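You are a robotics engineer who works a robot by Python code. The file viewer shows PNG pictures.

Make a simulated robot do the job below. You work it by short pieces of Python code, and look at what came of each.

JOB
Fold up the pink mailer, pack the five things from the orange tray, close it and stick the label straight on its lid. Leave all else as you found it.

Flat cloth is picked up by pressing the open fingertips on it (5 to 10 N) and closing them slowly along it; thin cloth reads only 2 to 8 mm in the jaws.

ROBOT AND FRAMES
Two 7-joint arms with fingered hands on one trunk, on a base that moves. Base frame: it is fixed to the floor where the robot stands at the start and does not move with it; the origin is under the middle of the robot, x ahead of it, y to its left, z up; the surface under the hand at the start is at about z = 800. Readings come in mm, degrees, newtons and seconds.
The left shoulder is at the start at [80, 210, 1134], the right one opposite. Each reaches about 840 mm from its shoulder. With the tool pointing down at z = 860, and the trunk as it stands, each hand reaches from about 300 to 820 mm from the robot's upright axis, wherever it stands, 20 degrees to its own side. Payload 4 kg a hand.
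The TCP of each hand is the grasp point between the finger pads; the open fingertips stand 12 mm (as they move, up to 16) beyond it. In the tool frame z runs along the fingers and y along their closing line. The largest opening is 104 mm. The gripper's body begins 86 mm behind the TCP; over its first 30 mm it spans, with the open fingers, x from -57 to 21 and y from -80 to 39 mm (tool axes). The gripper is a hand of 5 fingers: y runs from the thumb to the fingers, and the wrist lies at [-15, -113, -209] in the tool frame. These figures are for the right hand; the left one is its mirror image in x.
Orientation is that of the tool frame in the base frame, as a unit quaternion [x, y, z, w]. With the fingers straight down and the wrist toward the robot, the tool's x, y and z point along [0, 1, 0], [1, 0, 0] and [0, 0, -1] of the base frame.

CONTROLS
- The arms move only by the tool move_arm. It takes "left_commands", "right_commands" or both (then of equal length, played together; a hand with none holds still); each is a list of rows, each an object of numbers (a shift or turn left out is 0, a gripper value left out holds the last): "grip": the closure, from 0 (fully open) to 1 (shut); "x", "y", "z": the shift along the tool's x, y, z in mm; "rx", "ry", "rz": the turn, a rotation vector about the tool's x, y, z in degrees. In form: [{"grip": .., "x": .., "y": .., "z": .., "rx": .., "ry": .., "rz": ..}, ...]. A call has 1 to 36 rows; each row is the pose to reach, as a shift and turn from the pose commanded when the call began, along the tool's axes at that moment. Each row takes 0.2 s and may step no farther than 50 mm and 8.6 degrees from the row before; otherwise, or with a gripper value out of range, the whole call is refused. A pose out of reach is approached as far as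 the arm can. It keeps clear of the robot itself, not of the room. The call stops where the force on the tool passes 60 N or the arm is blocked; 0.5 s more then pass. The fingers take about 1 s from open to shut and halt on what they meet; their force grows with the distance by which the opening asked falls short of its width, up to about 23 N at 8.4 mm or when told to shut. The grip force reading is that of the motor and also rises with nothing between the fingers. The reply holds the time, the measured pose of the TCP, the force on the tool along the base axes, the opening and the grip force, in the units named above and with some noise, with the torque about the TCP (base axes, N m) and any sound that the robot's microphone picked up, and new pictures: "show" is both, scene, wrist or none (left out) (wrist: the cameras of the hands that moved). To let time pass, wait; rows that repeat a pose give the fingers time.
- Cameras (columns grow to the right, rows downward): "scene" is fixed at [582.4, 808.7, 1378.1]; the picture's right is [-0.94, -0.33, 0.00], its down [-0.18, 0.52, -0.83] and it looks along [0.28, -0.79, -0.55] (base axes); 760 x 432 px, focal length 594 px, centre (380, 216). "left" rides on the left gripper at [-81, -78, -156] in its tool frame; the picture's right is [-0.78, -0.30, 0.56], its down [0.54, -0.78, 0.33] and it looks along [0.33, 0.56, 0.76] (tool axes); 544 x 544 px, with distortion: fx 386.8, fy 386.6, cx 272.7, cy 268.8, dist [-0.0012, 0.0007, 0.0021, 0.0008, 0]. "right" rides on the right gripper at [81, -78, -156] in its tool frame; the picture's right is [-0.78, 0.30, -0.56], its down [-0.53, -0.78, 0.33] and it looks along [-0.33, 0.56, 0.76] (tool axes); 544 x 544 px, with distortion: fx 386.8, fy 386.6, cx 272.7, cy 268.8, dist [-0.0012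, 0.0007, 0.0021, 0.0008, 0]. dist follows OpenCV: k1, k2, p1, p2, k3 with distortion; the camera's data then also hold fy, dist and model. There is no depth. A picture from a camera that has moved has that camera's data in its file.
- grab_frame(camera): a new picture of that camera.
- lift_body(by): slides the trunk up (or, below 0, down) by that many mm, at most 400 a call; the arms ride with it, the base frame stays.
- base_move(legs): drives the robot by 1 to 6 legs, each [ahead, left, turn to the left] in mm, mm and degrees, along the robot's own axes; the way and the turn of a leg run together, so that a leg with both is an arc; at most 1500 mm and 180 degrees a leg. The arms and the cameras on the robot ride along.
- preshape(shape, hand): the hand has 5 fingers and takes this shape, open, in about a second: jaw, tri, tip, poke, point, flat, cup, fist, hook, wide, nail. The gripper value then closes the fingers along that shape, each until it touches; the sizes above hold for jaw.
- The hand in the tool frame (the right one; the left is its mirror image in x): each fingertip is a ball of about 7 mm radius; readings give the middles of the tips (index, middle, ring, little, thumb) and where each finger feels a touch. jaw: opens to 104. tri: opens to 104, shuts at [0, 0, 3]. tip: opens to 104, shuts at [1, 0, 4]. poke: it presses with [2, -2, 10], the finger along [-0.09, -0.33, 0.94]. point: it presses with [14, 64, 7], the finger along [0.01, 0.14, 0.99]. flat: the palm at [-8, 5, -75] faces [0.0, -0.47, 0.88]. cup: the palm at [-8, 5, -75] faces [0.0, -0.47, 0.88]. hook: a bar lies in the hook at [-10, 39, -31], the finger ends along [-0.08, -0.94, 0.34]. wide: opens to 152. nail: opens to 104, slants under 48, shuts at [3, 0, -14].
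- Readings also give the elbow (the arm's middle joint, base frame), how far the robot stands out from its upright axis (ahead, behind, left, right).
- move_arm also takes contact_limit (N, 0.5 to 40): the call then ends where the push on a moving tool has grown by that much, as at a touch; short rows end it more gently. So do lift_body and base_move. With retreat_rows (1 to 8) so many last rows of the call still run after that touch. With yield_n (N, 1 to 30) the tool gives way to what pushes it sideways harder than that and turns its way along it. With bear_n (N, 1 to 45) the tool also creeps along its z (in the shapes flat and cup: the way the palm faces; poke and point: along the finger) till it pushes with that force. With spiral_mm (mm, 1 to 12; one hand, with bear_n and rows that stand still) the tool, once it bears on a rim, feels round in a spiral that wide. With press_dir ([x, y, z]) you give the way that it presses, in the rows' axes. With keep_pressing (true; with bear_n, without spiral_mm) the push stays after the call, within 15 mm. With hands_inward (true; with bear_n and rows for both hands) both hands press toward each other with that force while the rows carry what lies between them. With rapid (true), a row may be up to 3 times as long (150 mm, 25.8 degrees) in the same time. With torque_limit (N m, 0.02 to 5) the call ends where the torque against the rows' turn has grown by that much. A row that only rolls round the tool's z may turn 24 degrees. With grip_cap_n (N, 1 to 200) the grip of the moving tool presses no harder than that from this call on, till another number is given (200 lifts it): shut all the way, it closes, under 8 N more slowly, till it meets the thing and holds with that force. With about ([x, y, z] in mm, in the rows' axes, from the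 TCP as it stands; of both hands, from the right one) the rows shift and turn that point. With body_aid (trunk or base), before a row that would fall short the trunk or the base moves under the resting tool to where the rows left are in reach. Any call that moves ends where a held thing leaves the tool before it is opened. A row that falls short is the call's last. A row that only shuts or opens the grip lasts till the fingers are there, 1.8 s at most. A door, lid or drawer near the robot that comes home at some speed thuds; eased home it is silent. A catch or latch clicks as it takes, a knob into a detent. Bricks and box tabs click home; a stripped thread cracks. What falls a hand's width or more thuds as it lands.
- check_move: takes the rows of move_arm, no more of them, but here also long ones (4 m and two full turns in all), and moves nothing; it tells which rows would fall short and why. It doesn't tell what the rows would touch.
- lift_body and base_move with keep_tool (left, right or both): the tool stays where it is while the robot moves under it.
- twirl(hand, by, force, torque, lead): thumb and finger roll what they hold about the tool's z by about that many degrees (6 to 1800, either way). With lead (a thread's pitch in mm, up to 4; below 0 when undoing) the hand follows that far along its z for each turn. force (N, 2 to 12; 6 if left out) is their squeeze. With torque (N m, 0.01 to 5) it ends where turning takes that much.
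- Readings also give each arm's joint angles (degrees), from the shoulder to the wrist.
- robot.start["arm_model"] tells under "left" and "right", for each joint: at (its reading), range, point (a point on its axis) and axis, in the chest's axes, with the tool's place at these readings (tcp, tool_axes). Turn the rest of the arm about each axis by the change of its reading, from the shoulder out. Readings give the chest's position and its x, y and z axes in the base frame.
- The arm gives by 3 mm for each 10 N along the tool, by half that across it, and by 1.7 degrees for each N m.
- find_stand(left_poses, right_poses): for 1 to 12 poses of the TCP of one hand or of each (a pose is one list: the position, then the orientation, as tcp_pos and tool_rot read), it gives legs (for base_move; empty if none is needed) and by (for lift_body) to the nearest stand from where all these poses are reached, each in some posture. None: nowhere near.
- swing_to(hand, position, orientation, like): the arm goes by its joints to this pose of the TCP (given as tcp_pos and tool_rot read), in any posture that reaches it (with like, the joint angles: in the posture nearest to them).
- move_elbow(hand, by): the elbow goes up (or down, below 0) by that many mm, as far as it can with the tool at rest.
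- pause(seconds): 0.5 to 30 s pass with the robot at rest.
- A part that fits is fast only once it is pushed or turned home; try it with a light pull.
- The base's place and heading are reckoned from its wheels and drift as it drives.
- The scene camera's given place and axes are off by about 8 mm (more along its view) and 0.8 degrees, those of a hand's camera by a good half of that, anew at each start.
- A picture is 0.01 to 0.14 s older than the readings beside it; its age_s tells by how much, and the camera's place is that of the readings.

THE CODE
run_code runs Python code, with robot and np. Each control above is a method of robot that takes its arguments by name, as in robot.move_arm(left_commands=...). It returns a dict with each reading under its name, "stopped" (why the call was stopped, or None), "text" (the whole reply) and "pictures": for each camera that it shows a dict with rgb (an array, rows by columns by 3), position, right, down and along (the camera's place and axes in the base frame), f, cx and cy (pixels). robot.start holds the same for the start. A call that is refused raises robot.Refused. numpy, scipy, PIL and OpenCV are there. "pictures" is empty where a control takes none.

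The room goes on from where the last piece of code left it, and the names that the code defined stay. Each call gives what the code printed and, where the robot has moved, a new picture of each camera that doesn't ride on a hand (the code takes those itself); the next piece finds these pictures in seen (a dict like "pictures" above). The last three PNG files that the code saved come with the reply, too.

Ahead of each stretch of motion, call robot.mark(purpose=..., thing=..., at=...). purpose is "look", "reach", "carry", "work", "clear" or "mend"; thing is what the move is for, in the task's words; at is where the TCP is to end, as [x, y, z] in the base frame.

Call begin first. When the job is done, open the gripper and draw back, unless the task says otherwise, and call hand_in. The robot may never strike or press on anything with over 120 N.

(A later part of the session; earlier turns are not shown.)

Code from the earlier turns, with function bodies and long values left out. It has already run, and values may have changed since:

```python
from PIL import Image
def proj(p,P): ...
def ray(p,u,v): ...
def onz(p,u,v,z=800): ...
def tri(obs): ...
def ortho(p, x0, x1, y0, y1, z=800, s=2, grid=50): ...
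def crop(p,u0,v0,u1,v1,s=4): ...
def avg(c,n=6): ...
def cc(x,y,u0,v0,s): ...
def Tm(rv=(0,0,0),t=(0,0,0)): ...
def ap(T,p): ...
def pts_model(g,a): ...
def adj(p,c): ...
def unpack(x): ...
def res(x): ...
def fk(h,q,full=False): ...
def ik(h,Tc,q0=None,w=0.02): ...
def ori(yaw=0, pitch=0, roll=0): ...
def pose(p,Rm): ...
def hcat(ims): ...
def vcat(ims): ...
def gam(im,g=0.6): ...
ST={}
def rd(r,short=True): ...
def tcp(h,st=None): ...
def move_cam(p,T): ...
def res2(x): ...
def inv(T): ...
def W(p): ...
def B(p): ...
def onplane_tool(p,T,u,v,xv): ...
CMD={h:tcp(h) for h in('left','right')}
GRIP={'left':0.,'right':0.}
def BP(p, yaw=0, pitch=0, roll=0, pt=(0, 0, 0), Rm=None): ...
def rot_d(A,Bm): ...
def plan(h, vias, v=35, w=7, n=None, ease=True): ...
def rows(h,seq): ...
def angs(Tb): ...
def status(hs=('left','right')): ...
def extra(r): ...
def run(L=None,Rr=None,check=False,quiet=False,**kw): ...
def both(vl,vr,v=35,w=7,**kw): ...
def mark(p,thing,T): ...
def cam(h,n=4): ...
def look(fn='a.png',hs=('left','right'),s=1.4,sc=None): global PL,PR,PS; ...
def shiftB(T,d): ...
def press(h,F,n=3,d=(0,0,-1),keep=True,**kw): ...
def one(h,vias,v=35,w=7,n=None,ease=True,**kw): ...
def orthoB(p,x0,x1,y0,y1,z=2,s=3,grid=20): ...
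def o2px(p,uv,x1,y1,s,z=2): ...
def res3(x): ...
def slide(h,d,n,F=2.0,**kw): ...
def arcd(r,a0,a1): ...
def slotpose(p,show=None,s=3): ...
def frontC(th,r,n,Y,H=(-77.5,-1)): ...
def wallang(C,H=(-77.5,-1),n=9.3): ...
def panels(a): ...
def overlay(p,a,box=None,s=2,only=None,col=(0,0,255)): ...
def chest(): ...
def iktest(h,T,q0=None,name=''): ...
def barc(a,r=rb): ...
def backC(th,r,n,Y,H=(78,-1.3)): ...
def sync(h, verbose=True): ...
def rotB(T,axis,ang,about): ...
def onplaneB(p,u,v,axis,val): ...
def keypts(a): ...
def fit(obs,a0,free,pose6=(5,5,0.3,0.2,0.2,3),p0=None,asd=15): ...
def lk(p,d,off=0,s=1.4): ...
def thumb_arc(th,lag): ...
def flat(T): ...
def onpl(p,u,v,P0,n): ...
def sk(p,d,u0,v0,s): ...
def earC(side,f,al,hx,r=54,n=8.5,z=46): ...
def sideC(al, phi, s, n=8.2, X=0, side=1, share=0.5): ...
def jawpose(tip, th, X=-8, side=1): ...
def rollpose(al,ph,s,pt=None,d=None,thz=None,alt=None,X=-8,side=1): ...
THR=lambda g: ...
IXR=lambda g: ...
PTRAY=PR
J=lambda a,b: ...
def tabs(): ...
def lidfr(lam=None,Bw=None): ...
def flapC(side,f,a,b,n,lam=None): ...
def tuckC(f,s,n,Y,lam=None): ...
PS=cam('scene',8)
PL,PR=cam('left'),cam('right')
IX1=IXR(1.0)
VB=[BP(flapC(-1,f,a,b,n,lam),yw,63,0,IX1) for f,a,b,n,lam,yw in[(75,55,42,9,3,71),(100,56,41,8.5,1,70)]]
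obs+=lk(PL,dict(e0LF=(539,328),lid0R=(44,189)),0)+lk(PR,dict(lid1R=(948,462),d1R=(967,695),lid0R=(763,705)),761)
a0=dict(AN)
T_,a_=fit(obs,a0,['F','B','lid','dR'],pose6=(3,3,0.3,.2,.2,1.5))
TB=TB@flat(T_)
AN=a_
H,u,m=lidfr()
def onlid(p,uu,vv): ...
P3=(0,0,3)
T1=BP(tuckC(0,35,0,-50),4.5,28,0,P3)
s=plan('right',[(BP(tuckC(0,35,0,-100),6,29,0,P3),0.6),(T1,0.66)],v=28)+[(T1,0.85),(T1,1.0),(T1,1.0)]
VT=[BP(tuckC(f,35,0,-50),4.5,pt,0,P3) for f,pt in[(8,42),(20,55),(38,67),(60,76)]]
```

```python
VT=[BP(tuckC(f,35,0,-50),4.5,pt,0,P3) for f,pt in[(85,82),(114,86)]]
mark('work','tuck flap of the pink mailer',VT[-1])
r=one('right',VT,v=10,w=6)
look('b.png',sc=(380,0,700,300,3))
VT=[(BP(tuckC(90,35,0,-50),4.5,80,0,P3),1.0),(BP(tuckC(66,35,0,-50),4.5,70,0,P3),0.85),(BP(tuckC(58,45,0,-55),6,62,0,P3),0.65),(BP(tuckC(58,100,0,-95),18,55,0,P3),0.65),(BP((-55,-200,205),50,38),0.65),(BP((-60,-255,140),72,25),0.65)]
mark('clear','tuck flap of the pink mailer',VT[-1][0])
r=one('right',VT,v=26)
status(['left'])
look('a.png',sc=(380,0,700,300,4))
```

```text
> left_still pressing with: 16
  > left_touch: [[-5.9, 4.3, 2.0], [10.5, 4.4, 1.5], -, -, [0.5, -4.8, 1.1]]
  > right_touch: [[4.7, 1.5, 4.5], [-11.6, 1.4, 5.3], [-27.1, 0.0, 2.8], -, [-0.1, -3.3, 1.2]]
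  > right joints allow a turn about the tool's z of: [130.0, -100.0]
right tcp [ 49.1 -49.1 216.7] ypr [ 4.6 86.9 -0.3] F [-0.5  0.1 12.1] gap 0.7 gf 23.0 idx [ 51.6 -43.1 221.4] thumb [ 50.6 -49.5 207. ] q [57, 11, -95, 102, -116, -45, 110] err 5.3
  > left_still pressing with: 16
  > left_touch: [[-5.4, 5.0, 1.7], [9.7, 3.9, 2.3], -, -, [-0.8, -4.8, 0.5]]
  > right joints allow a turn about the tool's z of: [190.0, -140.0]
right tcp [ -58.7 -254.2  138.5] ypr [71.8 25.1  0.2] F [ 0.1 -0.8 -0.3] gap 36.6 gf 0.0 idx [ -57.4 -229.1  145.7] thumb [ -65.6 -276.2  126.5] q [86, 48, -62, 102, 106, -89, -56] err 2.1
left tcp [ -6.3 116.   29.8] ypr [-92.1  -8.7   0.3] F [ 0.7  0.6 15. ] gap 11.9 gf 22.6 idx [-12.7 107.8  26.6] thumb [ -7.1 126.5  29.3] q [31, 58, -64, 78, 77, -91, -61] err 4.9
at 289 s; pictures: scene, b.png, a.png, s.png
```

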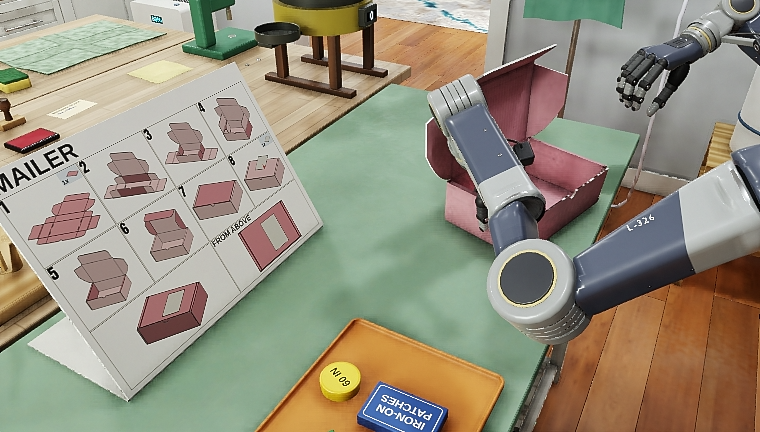

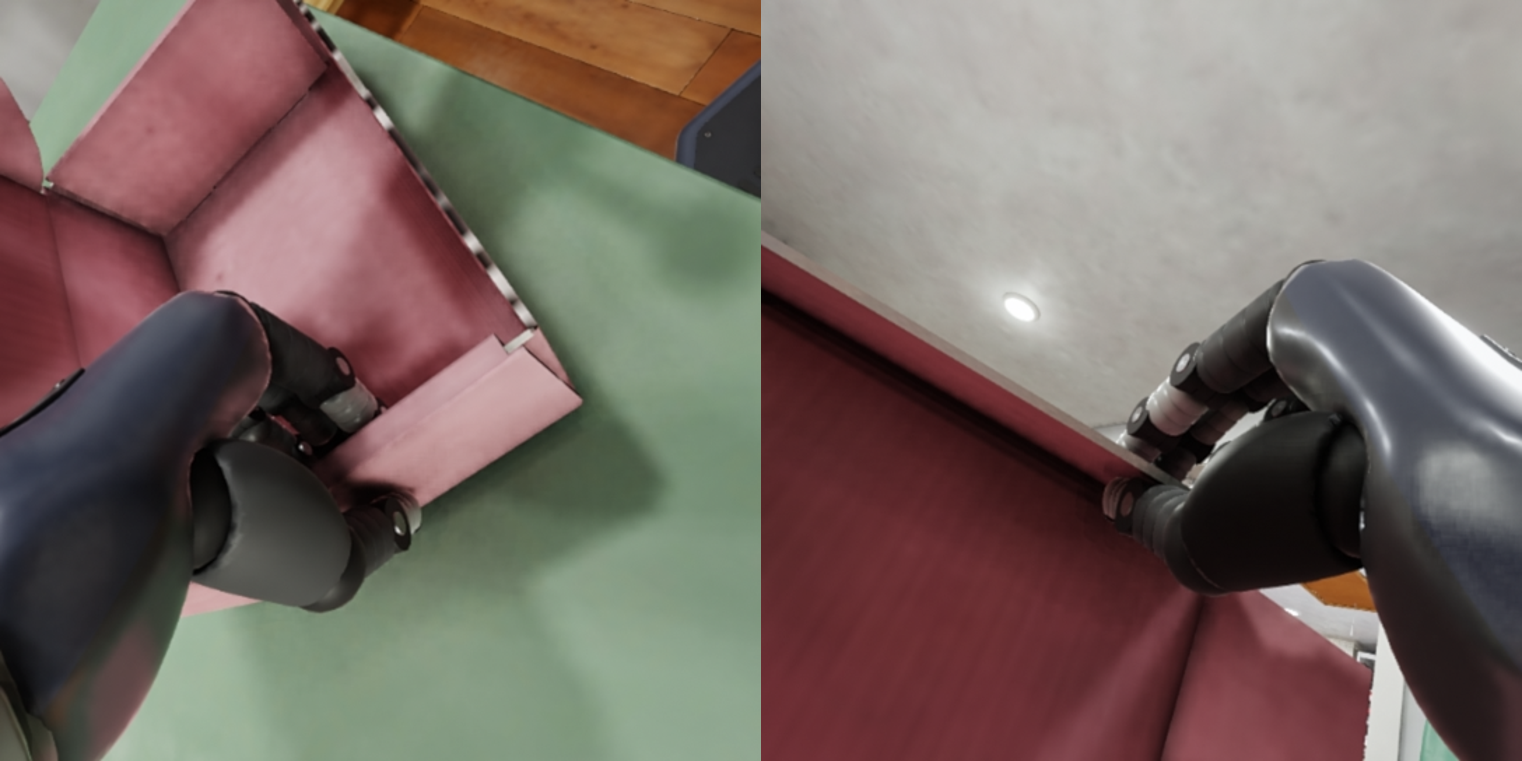

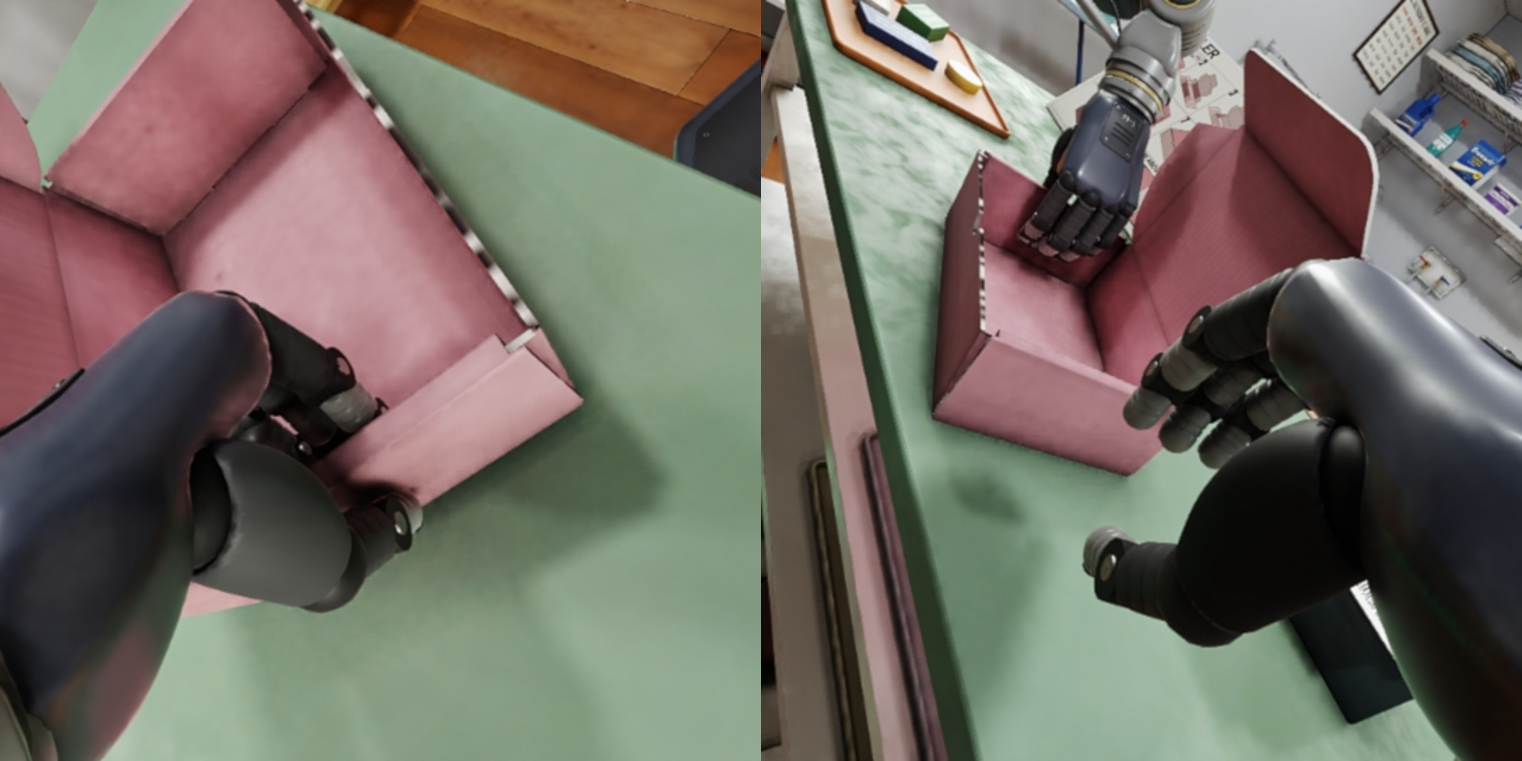

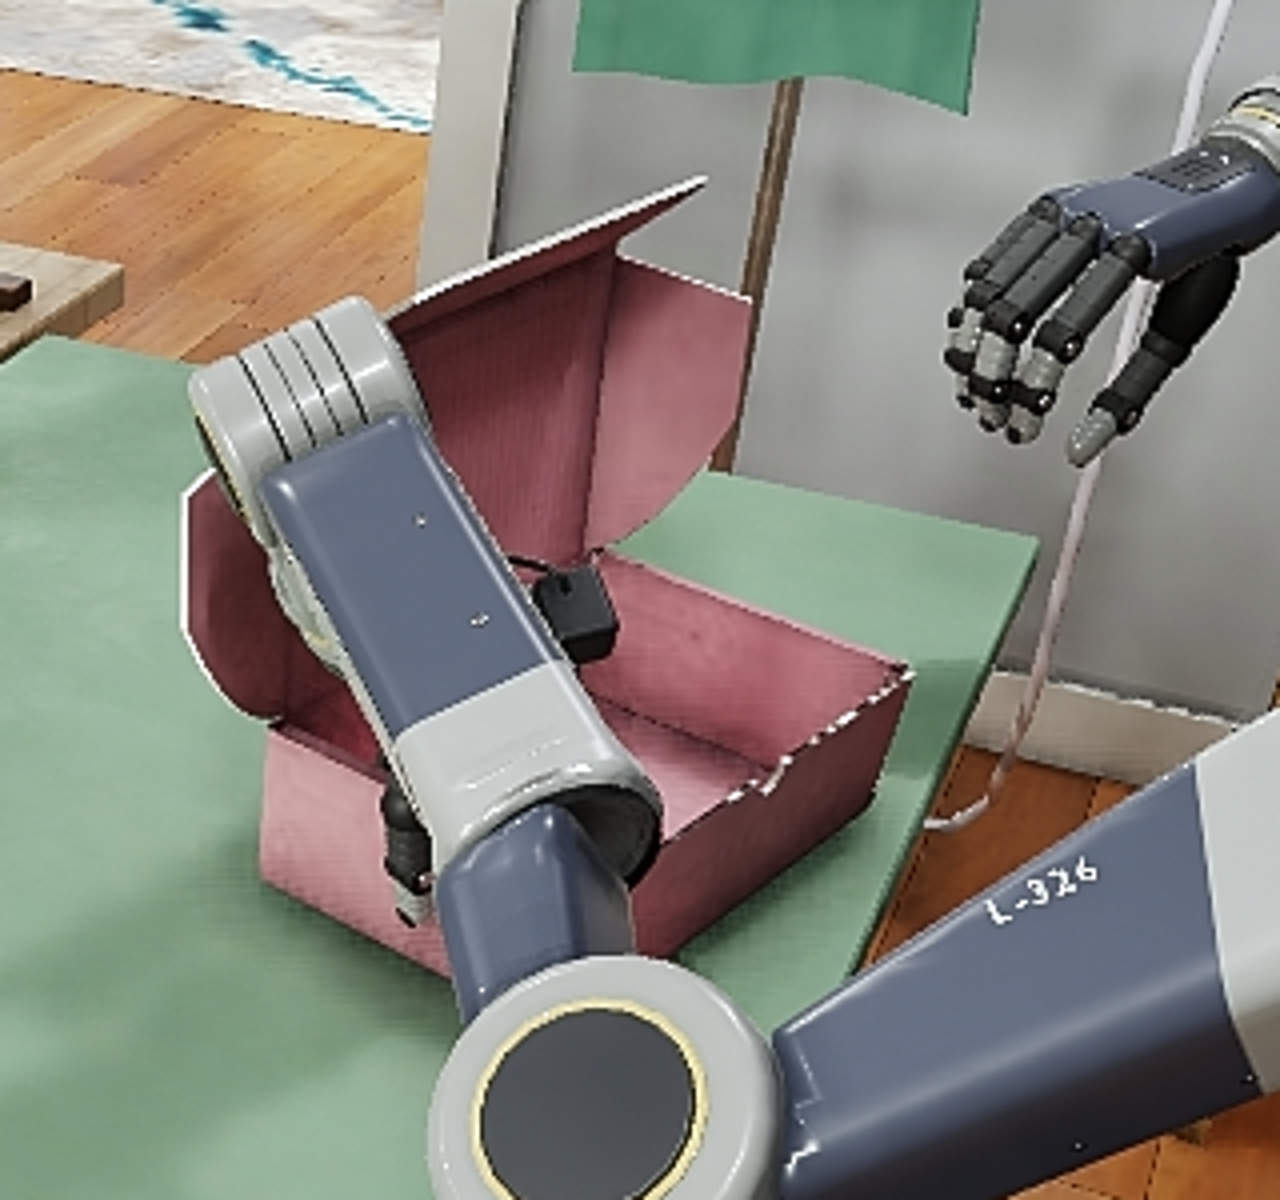

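```python
sync('left')
T0=shiftB(CMD['left'],(0,0,7))
s=[(shiftB(CMD['left'],(0,0,5)),0.85),(T0,0.72)]
VL=[(BP((-12,124,105),-88,6),0.7),(BP((-70,240,140),-48,8),0.4),(BP((-160,415,135),15,4),0.0)]
C0=CMD['left']; G0=GRIP['left']; CMD['left']=s[-1][0]; GRIP['left']=0.72
s+=plan('left',VL,v=36,w=7.5); CMD['left']=C0; GRIP['left']=G0
mark('reach','blue box of patches in the orange tray',VL[-1][0])
r=run(s,None)
look('a.png',sc=(380,0,700,300,4))
orthoB(PL,-320,30,360,720,z=20,s=3,grid=50).save('b.png')
```

```text
sync left cmd-measured [-1.5  2.6 -6.4] 0.51 cmd-tracked [ -1.    0.7 -10.9] 0.57
  > left joints allow a turn about the tool's z of: [180.0, -50.0]
left tcp [-159.5  413.4  134.2] ypr [14.8  4.2 -0. ] F [ 0.1  0.6 -0.7] gap 96.3 gf 0.0 idx [-100.3  422.   135.9] thumb [-217.5  398.9  128.6] q [90, 39, -45, 122, 49, -101, -2] err 1.9
at 295 s; pictures: scene, a.png, s.png, b.png
```

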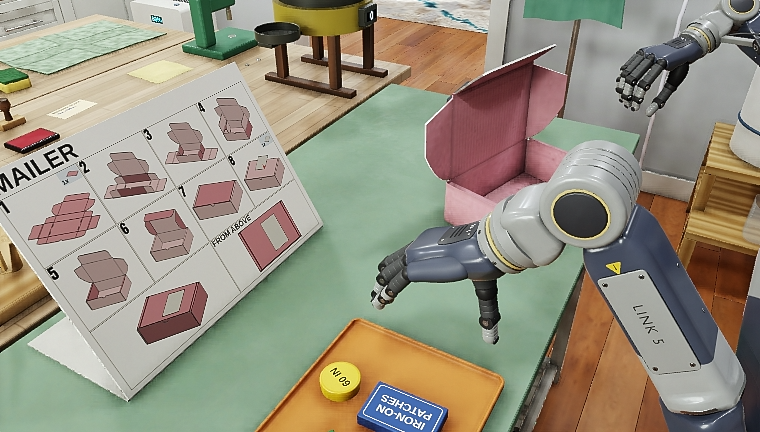

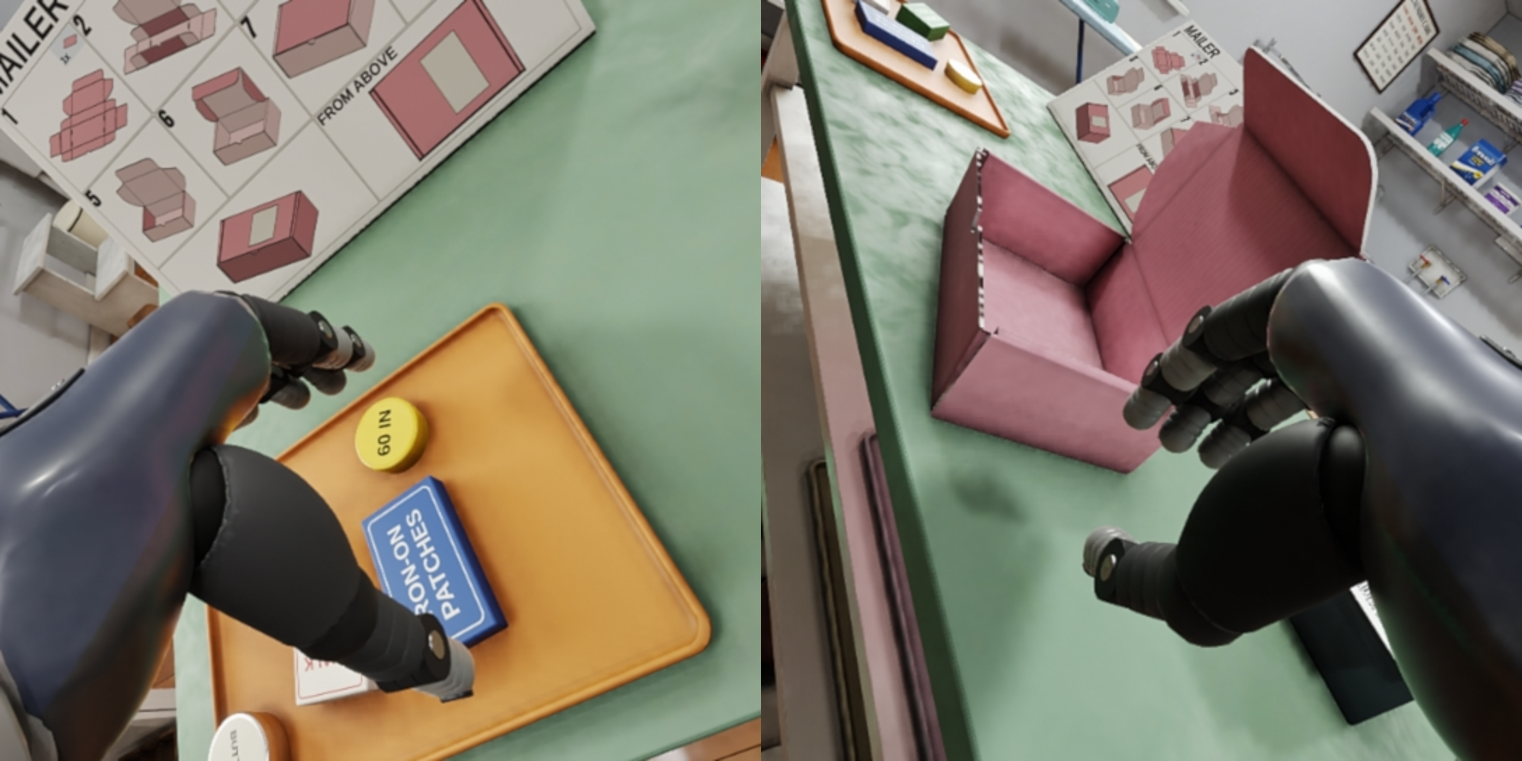

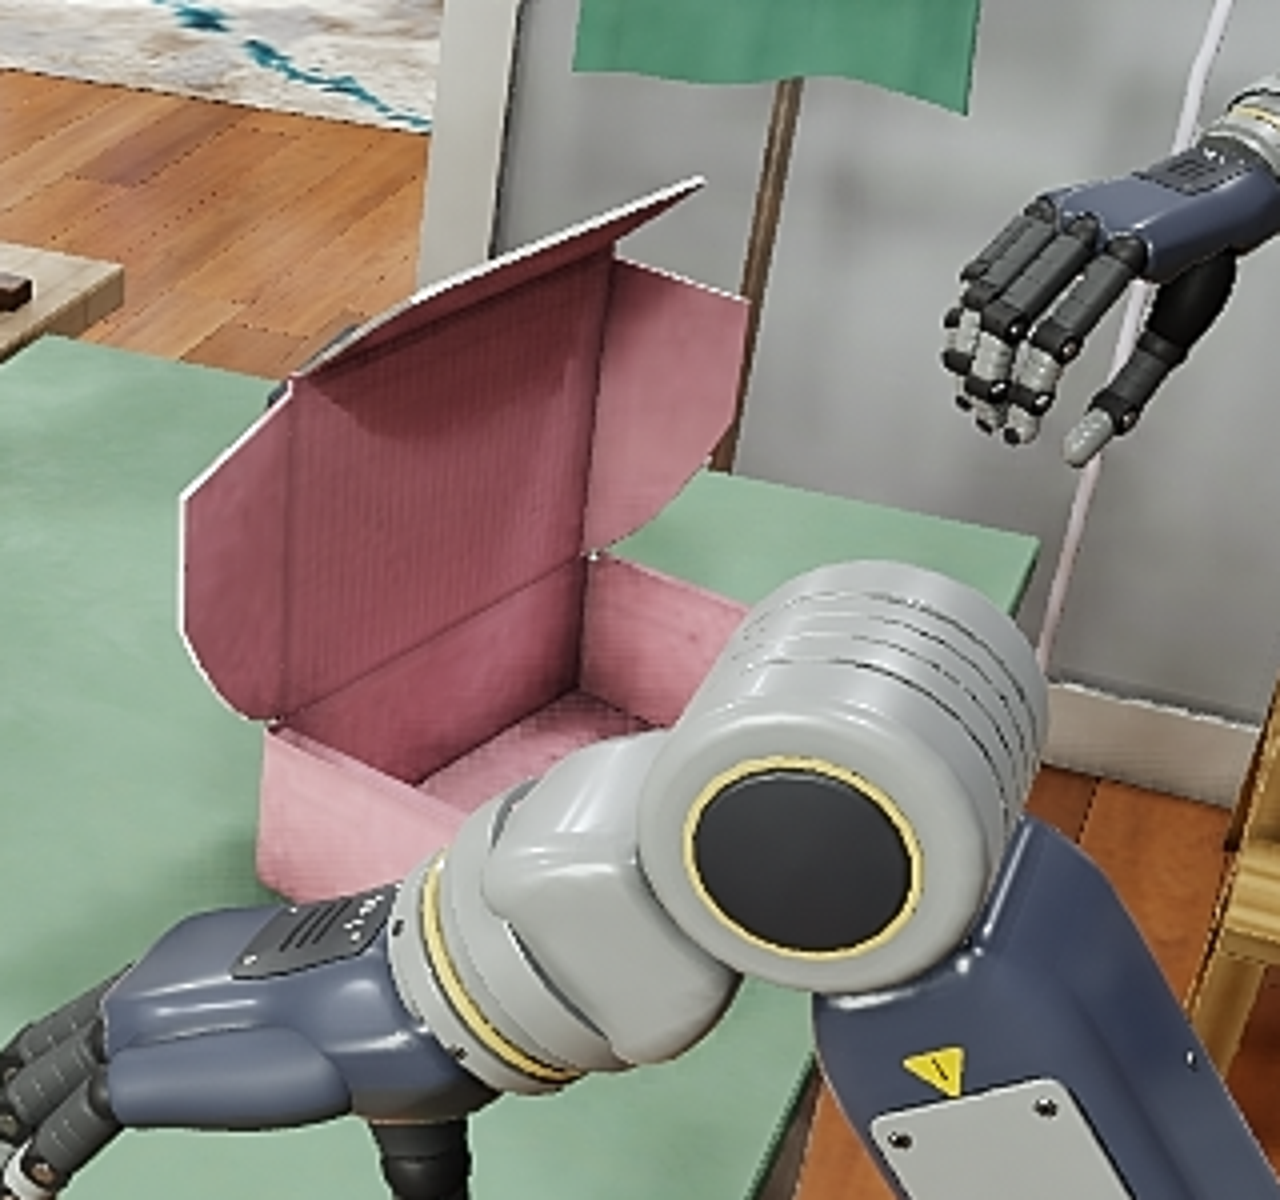

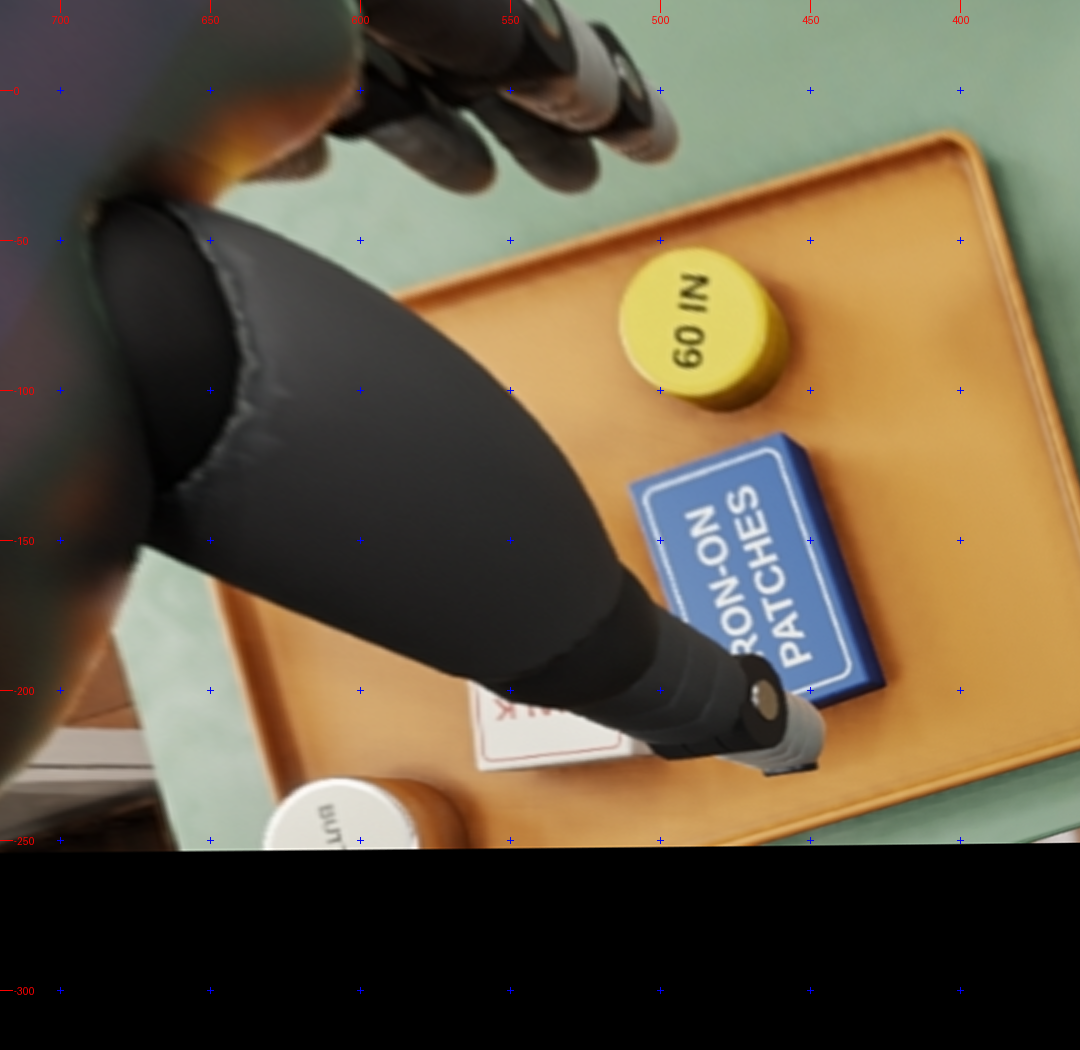

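```python
PCARD=PL; PL1=PL; PS1=cam('scene',8); PR1=PR
a=crop(PL,130,200,530,544,3); b=crop(PS1,230,300,530,432,4)
im=Image.new('RGB',(1200,a.height+b.height)); im.paste(a,(0,0)); im.paste(b,(0,a.height)); im.save('a.png')
```

```text
at 298 s; pictures: a.png
```

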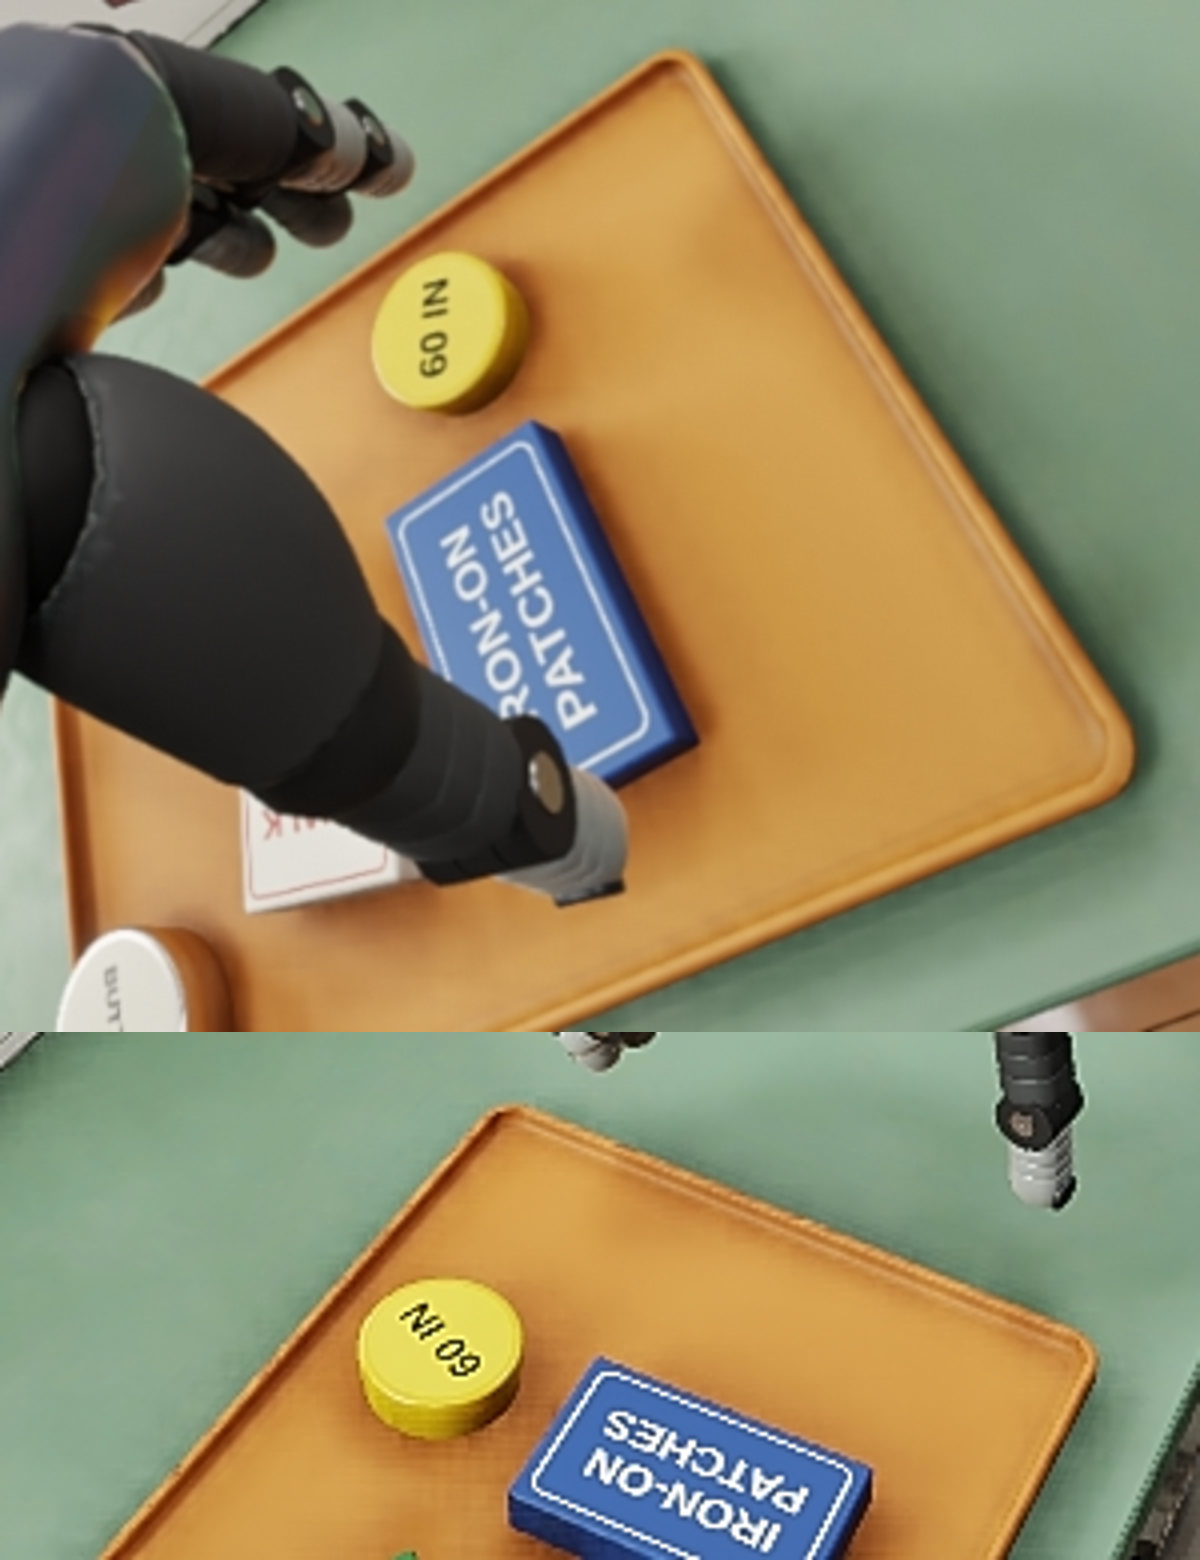

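```python
L_=lambda u,v:(PL1,)+cc(u,v,130,200,3); S_=lambda u,v:(PS1,)+cc(u,v-1032,230,300,4); T_r=lambda u,v:(PTRAY,)+cc(u,v,30,0,6)
def tb(name,obs):
    X,e=tri(obs); print(name,B(X).round(1),np.round(e,1)); return B(X)
tb('blue far right',[L_(533,420),S_(601,1357)]); tb('  +tray',[L_(533,420),T_r(724,545)])
tb('blue far left',[L_(386,520),S_(510,1490)])
tb('blue near right',[L_(673,742),S_(872,1468)]); tb('  +tray',[L_(673,742),T_r(358,335)])
tb('blue near right bottom',[L_(699,742),T_r(333,385)])
tb('yellow',[L_(438,331),S_(441,1341)]); tb('  +tray',[L_(438,331),T_r(864,612)])
tb('tray far corner',[L_(678,55),S_(512,1108)]); tb('tray near corner',[L_(1120,765),S_(1092,1350)])
tb('white near left',[L_(246,912),T_r(347,148)]); tb('white near right',[L_(400,880),T_r(327,185)])
tb('green corner',[S_(412,1553),T_r(703,402)])
for z in (18,22,26,30,34):
    print(z,'green',[onplaneB(*T_r(*p),2,z)[:2].round(0).tolist() for p in[(565,277),(665,285),(798,400),(703,402)]],'tin',onplaneB(*L_(122,1000),2,z)[:2].round(0),onplaneB(*T_r(285,55),2,z)[:2].round(0))
print('green bottom',[onplaneB(*T_r(*p),2,3)[:2].round(0).tolist() for p in[(526,348),(690,465),(762,463)]])
```

```text
blue far right [-114.2  458.5   21.2] [0.4 0.4]
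  +tray [-112.6  461.5   15.3] [0.4 0.4]
blue far left [-131.2  509.8   21.1] [0.8 0.8]
blue near right [-197.2  430.7   21.8] [0.7 0.7]
  +tray [-196.2  434.6   12.5] [0.7 0.7]
blue near right bottom [-195.9  433.1    0.8] [0.6 0.6]
yellow [-77.1 488.9  20.4] [1.4 1.4]
  +tray [-75.5 492.1  14.6] [0.1 0.1]
tray far corner [-10.3 401.4  12.6] [0.6 0.6]
tray near corner [-209.8  343.6   12.3] [0.1 0.1]
white near left [-226.1  564.    16.4] [0.5 0.5]
white near right [-220.8  511.    17.7] [0.6 0.6]
green corner [-129.2  544.1   23.1] [0.8 0.8]
18 green [[-172.0, 591.0], [-151.0, 672.0], [-105.0, 654.0], [-129.0, 567.0]] tin [-246.  608.] [-250.  604.]
22 green [[-171.0, 571.0], [-151.0, 650.0], [-106.0, 632.0], [-130.0, 548.0]] tin [-246.  604.] [-248.  583.]
26 green [[-171.0, 550.0], [-151.0, 627.0], [-107.0, 610.0], [-130.0, 528.0]] tin [-245.  600.] [-245.  563.]
30 green [[-170.0, 530.0], [-151.0, 605.0], [-109.0, 588.0], [-131.0, 509.0]] tin [-245.  595.] [-242.  542.]
34 green [[-170.0, 510.0], [-151.0, 583.0], [-110.0, 567.0], [-131.0, 489.0]] tin [-245.  591.] [-239.  522.]
green bottom [[-171.0, 560.0], [-124.0, 562.0], [-106.0, 620.0]]
at 298 s; pictures: none, as the robot has not moved
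```

```python
for nm,p,yw,pt in[('y',(-77,489,18),-55,0),('y',(-77,489,18),-55,10),('y',(-77,489,80),-55,5),('y',(-77,489,18),90,0),('yp',(26,-14,18),-10,8),('yp',(0,-14,110),-10,8),('b',(-164,470,18),18.4,0),('bp',(-3,-70,18),0,0),('bp',(-3,-70,110),0,0),('w',(-205,538,18),5,0),('t',(-245,602,20),-20,0),('t',(-245,602,20),50,0),('g',(-140,595,20),-17,0)]:
    T=BP(p,yw,pt); iktest('left',T,None,nm+str((yw,pt))); print('    ',robot.check_move(left_commands=rows('left',[(T,0.3)]))['text'].split('\n')[0][:200])
```

```text
y(-55, 0) [  66.   57.  -42.   53.   72. -101.  -87.] err 0.0 elbow [-364.  415.  158.] wrist [-130.  590.  227.]
     every row is in reach
y(-55, 10) [  66.   57.  -36.   46.   77. -102.  -93.] err 0.0 elbow [-362.  412.  154.] wrist [-150.  619.  204.]
     every row is in reach
y(-55, 5) [  66.   62.  -37.   54.   78. -107.  -83.] err 0.0 elbow [-359.  426.  176.] wrist [-140.  605.  279.]
     every row is in reach
y(90, 0) [  60.   42.  -54.   88.   -3. -104.   72.] err 0.0 elbow [-364.  360.  101.] wrist [-92. 376. 227.]
     every row is in reach
yp(-10, 8) [ 14.  39. -66.  96.   7. -76.  43.] err 0.0 elbow [-262.  258.   94.] wrist [-111.   25.  209.]
     every row is in reach
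yp(-10, 8) [ 11.  50. -62. 106.  16. -93.  46.] err 0.0 elbow [-218.  261.  133.] wrist [-137.   25.  301.]
     every row is in reach
b(18.4, 0) [ 96.  25. -51. 107.  37. -87. -20.] err 0.0 elbow [-466.  290.   56.] wrist [-276.  448.  227.]
     every row is in reach
bp(0, 0) [ -3.  47. -64.  88.  10. -91.  61.] err 0.0 elbow [-215.  209.  122.] wrist [-116.  -55.  227.]
     every row is in reach
bp(0, 0) [  -5.   59.  -59.   92.   20. -103.   61.] err 0.0 elbow [-175.  200.  171.] wrist [-116.  -55.  319.]
     every row is in reach
w(5, 0) [ 98.  36. -44.  90.  54. -89. -43.] err 0.0 elbow [-481.  335.   82.] wrist [-319.  543.  227.]
     every row is in reach
t(-20, 0) [ 93.  52. -38.  62.  68. -99. -77.] err 0.0 elbow [-476.  400.  136.] wrist [-346.  655.  229.]
     every row is in reach
t(50, 0) [100.  32. -43.  95.  28. -81.  -5.] err 0.0 elbow [-480.  318.   72.] wrist [-329.  525.  229.]
     every row is in reach
g(-17, 0) [ 80.  55. -39.  57.  66. -89. -67.] err 0.0 elbow [-424.  415.  148.] wrist [-244.  642.  229.]
     every row is in reach
at 304 s; pictures: scene
```

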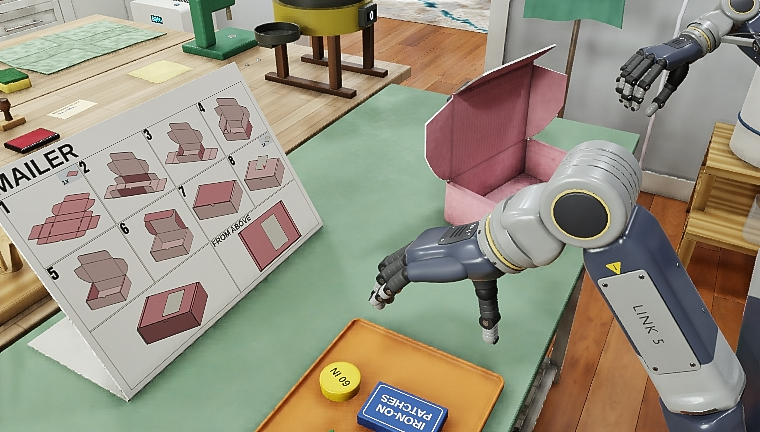

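```python
TG=BP((-77,489,18),-55,0)
mark('reach','yellow tape measure in the orange tray',TG)
r=rd(robot.preshape(shape='tri',hand='left')); GRIP['left']=0.; sync('left',False); print(ST['left_fingertips'])
r=one('left',[(BP((-88,478,75),-45,1),0.28),(BP((-77,489,48),-55,0),0.32),(TG,0.32)],v=22,w=7.5)
look('a.png',hs=('left',))
r=run([(TG,1.0)]*2,None,grip_cap_n=10); print(ST['left_fingertips'])
look('b.png',hs=('left',))
```

```text
[[-8.5, 59.2, 3.3], [9.4, 59.5, 4.0], [26.8, -6.3, -50.8], [36.8, -8.8, -55.4], [0.9, -60.1, 1.2]]
  > left joints allow a turn about the tool's z of: [80.0, -170.0]
left tcp [-76.8 490.6  16.9] ypr [-54.9  -0.    0. ] F [-0.1 -0.3  0.8] gap 72.4 gf 0.0 idx [-58.1 450.9  13.1] thumb [-101.4  526.1   13.4] q [69, 59, -49, 54, 78, -98, -86] err 1.9
  > left_mean force: [-0.1, -0.19, 0.13]
  > left_touch: [[-6.8, 21.8, 4.7], [7.1, 21.8, 5.0], -, -, [0.2, -27.1, 4.0]]
  > right_mean force: [-0.29, -0.14, -0.05]
  > left joints allow a turn about the tool's z of: [80.0, -170.0]
left tcp [-77.1 490.7  17.2] ypr [-54.9  -0.    0. ] F [ 0.5 -0.2  1.1] gap 41.7 gf 9.3 idx [-69.9 464.   12.7] thumb [-95.1 516.6  14.5] q [69, 59, -49, 54, 78, -98, -86] err 1.9
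[[-9.5, 25.9, 4.5], [8.1, 26.2, 4.8], [24.4, -6.7, -58.1], [36.2, -8.0, -64.6], [0.2, -31.6, 2.7]]
at 311 s; pictures: scene, a.png, b.png
```

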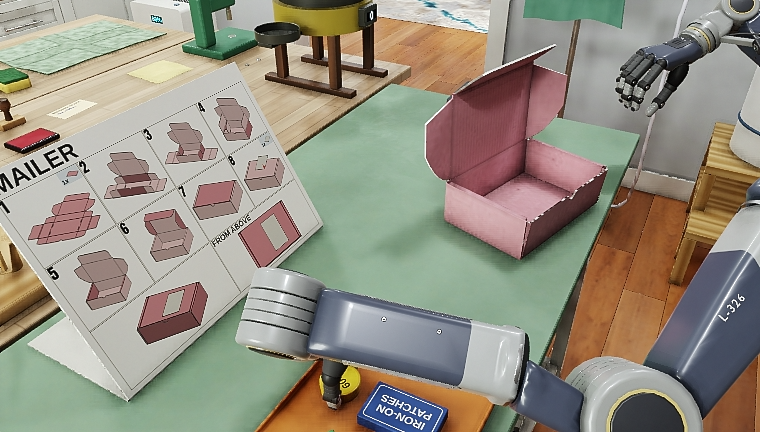

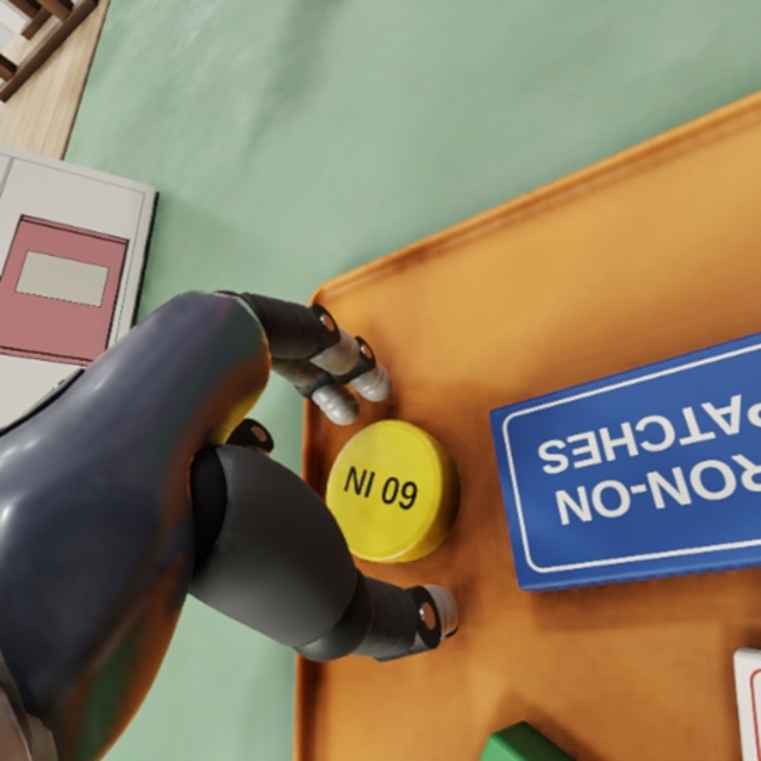

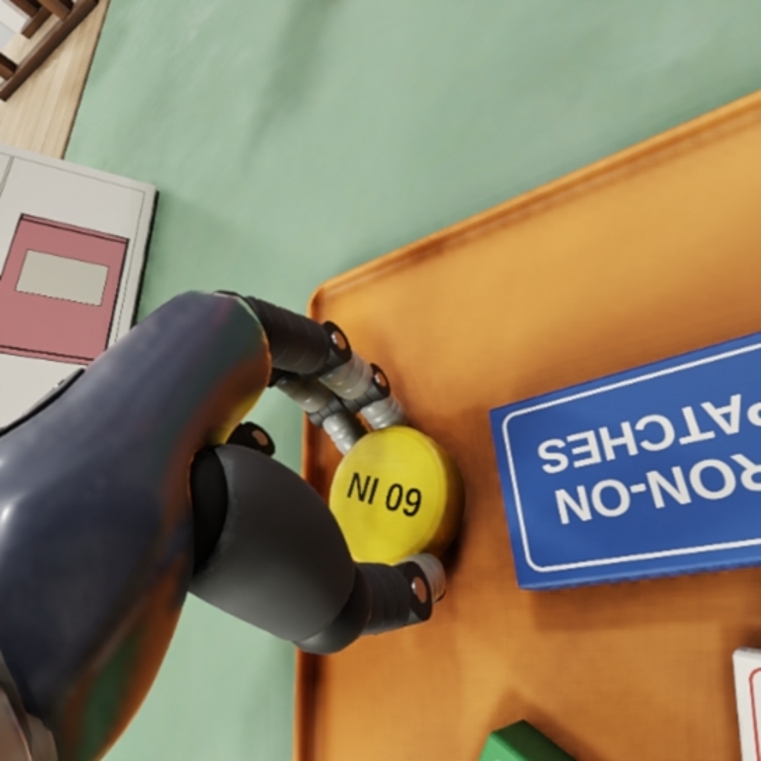

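```python
PCARD2=PL; PS=cam('scene',8); crop(PS,400,20,640,280,5).save('s.png'); PR=cam('right')
obs=lk(PR,dict(baseRF=(932,413),topRF=(982,331),topLF=(979,149),baseLF=(945,214),baseRB=(1129,473),lid1L=(1243,125)),761)
hcat([overlay(PS,AN,(400,20,640,280),4,only=('lid','dL','dR','B','F','Lo','Ro')),overlay(PR,AN,(100,0,460,360),2,only=('lid','dL','dR','B','F','Lo','Ro'))]).save('s.png')
T_,a_=fit(obs,AN,['F','lid'],pose6=(3,3,0.3,.2,.2,1.5))
```

```text
pose [-0.2 -4.3 -0.2  0.   0.   0.5] angles {'F': 85.0, 'lid': -4.7} res px [0.9 1.2 2.2 0.8 2.1 3.4]
at 311 s; pictures: s.png
```

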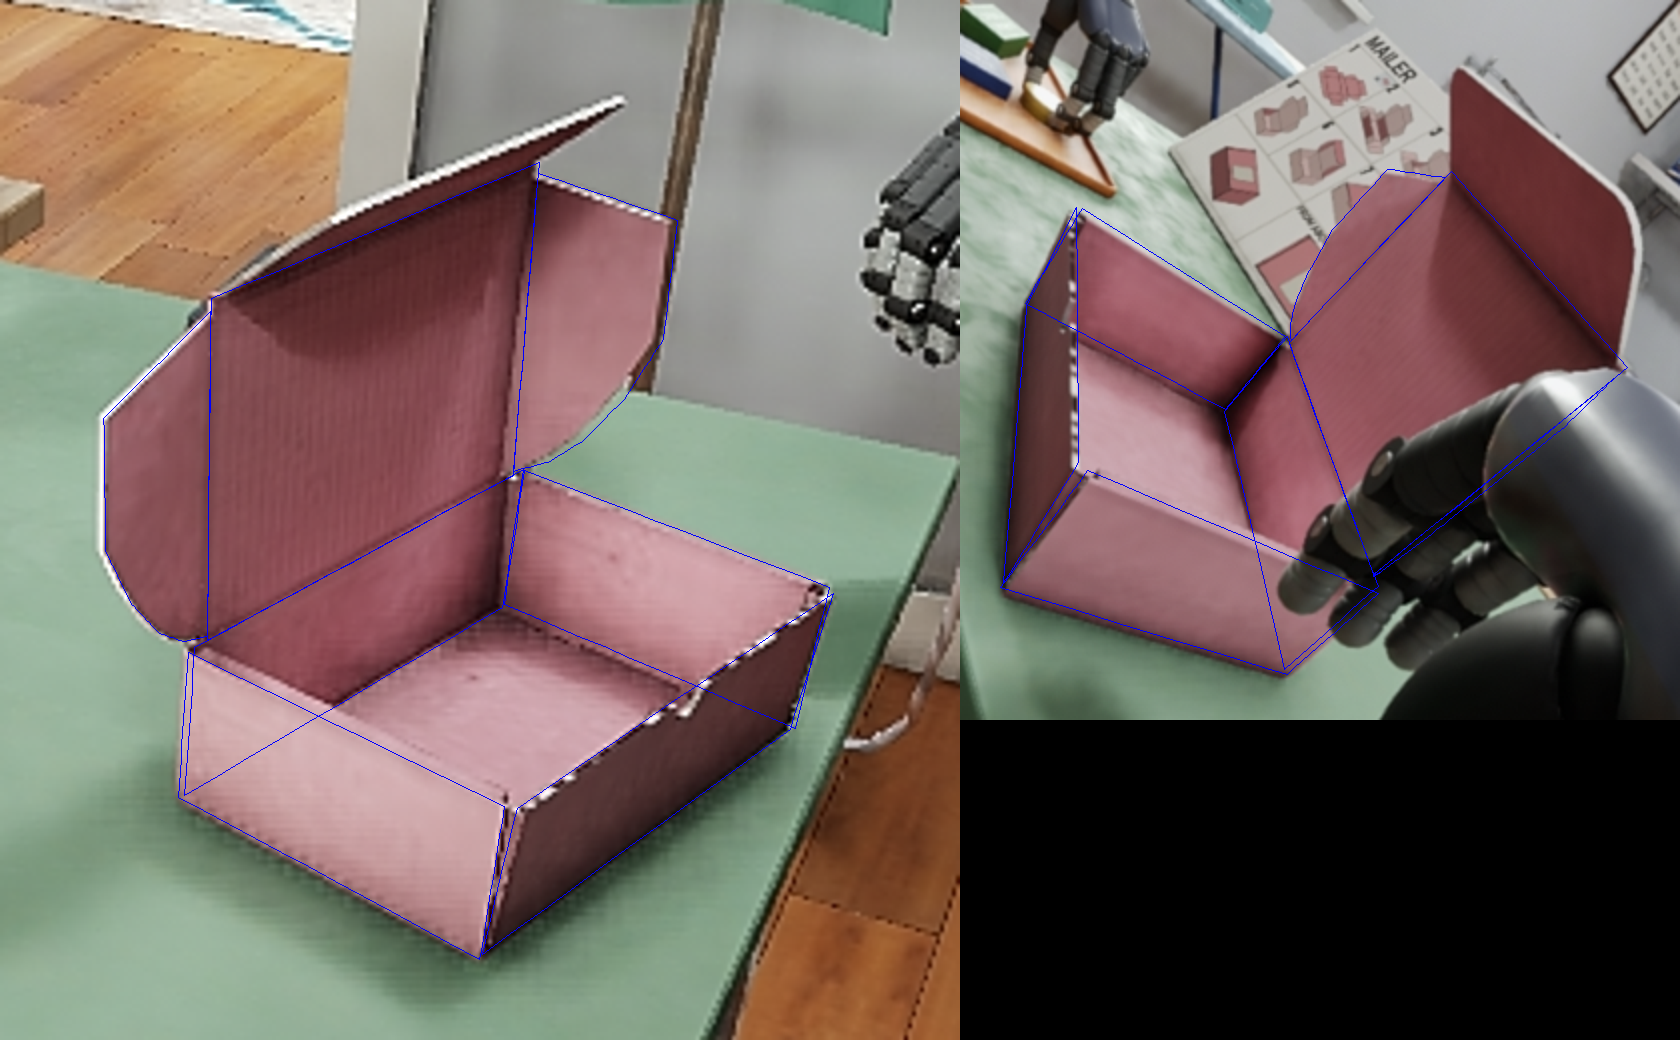

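```python
TP=BP((14,-15,17.5),-15,0)
mark('carry','yellow tape measure',TP)
r=one('left',[BP((-77,480,55),-55,0),BP((-55,300,112),-42,0),BP((-15,90,114),-24,0),BP((10,-8,92),-16,0),BP((14,-15,45),-15,0),TP],v=36,w=7.5)
look('a.png',sc=(400,20,640,280,4))
```

```text
> left_touch: [[-7.9, 19.3, 4.5], [6.4, 20.8, 5.0], -, -, [-0.3, -28.4, 4.2]]
  > left joints allow a turn about the tool's z of: [170.0, -150.0]
left tcp [ 15.4 -15.2  18.6] ypr [-15.2   0.2   0.1] F [-0.4 -0.2  0.1] gap 40.8 gf 10.0 idx [ 36.9 -30.2  14.8] thumb [-16.2  -6.1  15.3] q [16, 47, -70, 95, 22, -80, 41] err 1.8
at 316 s; pictures: scene, a.png, s.png
```

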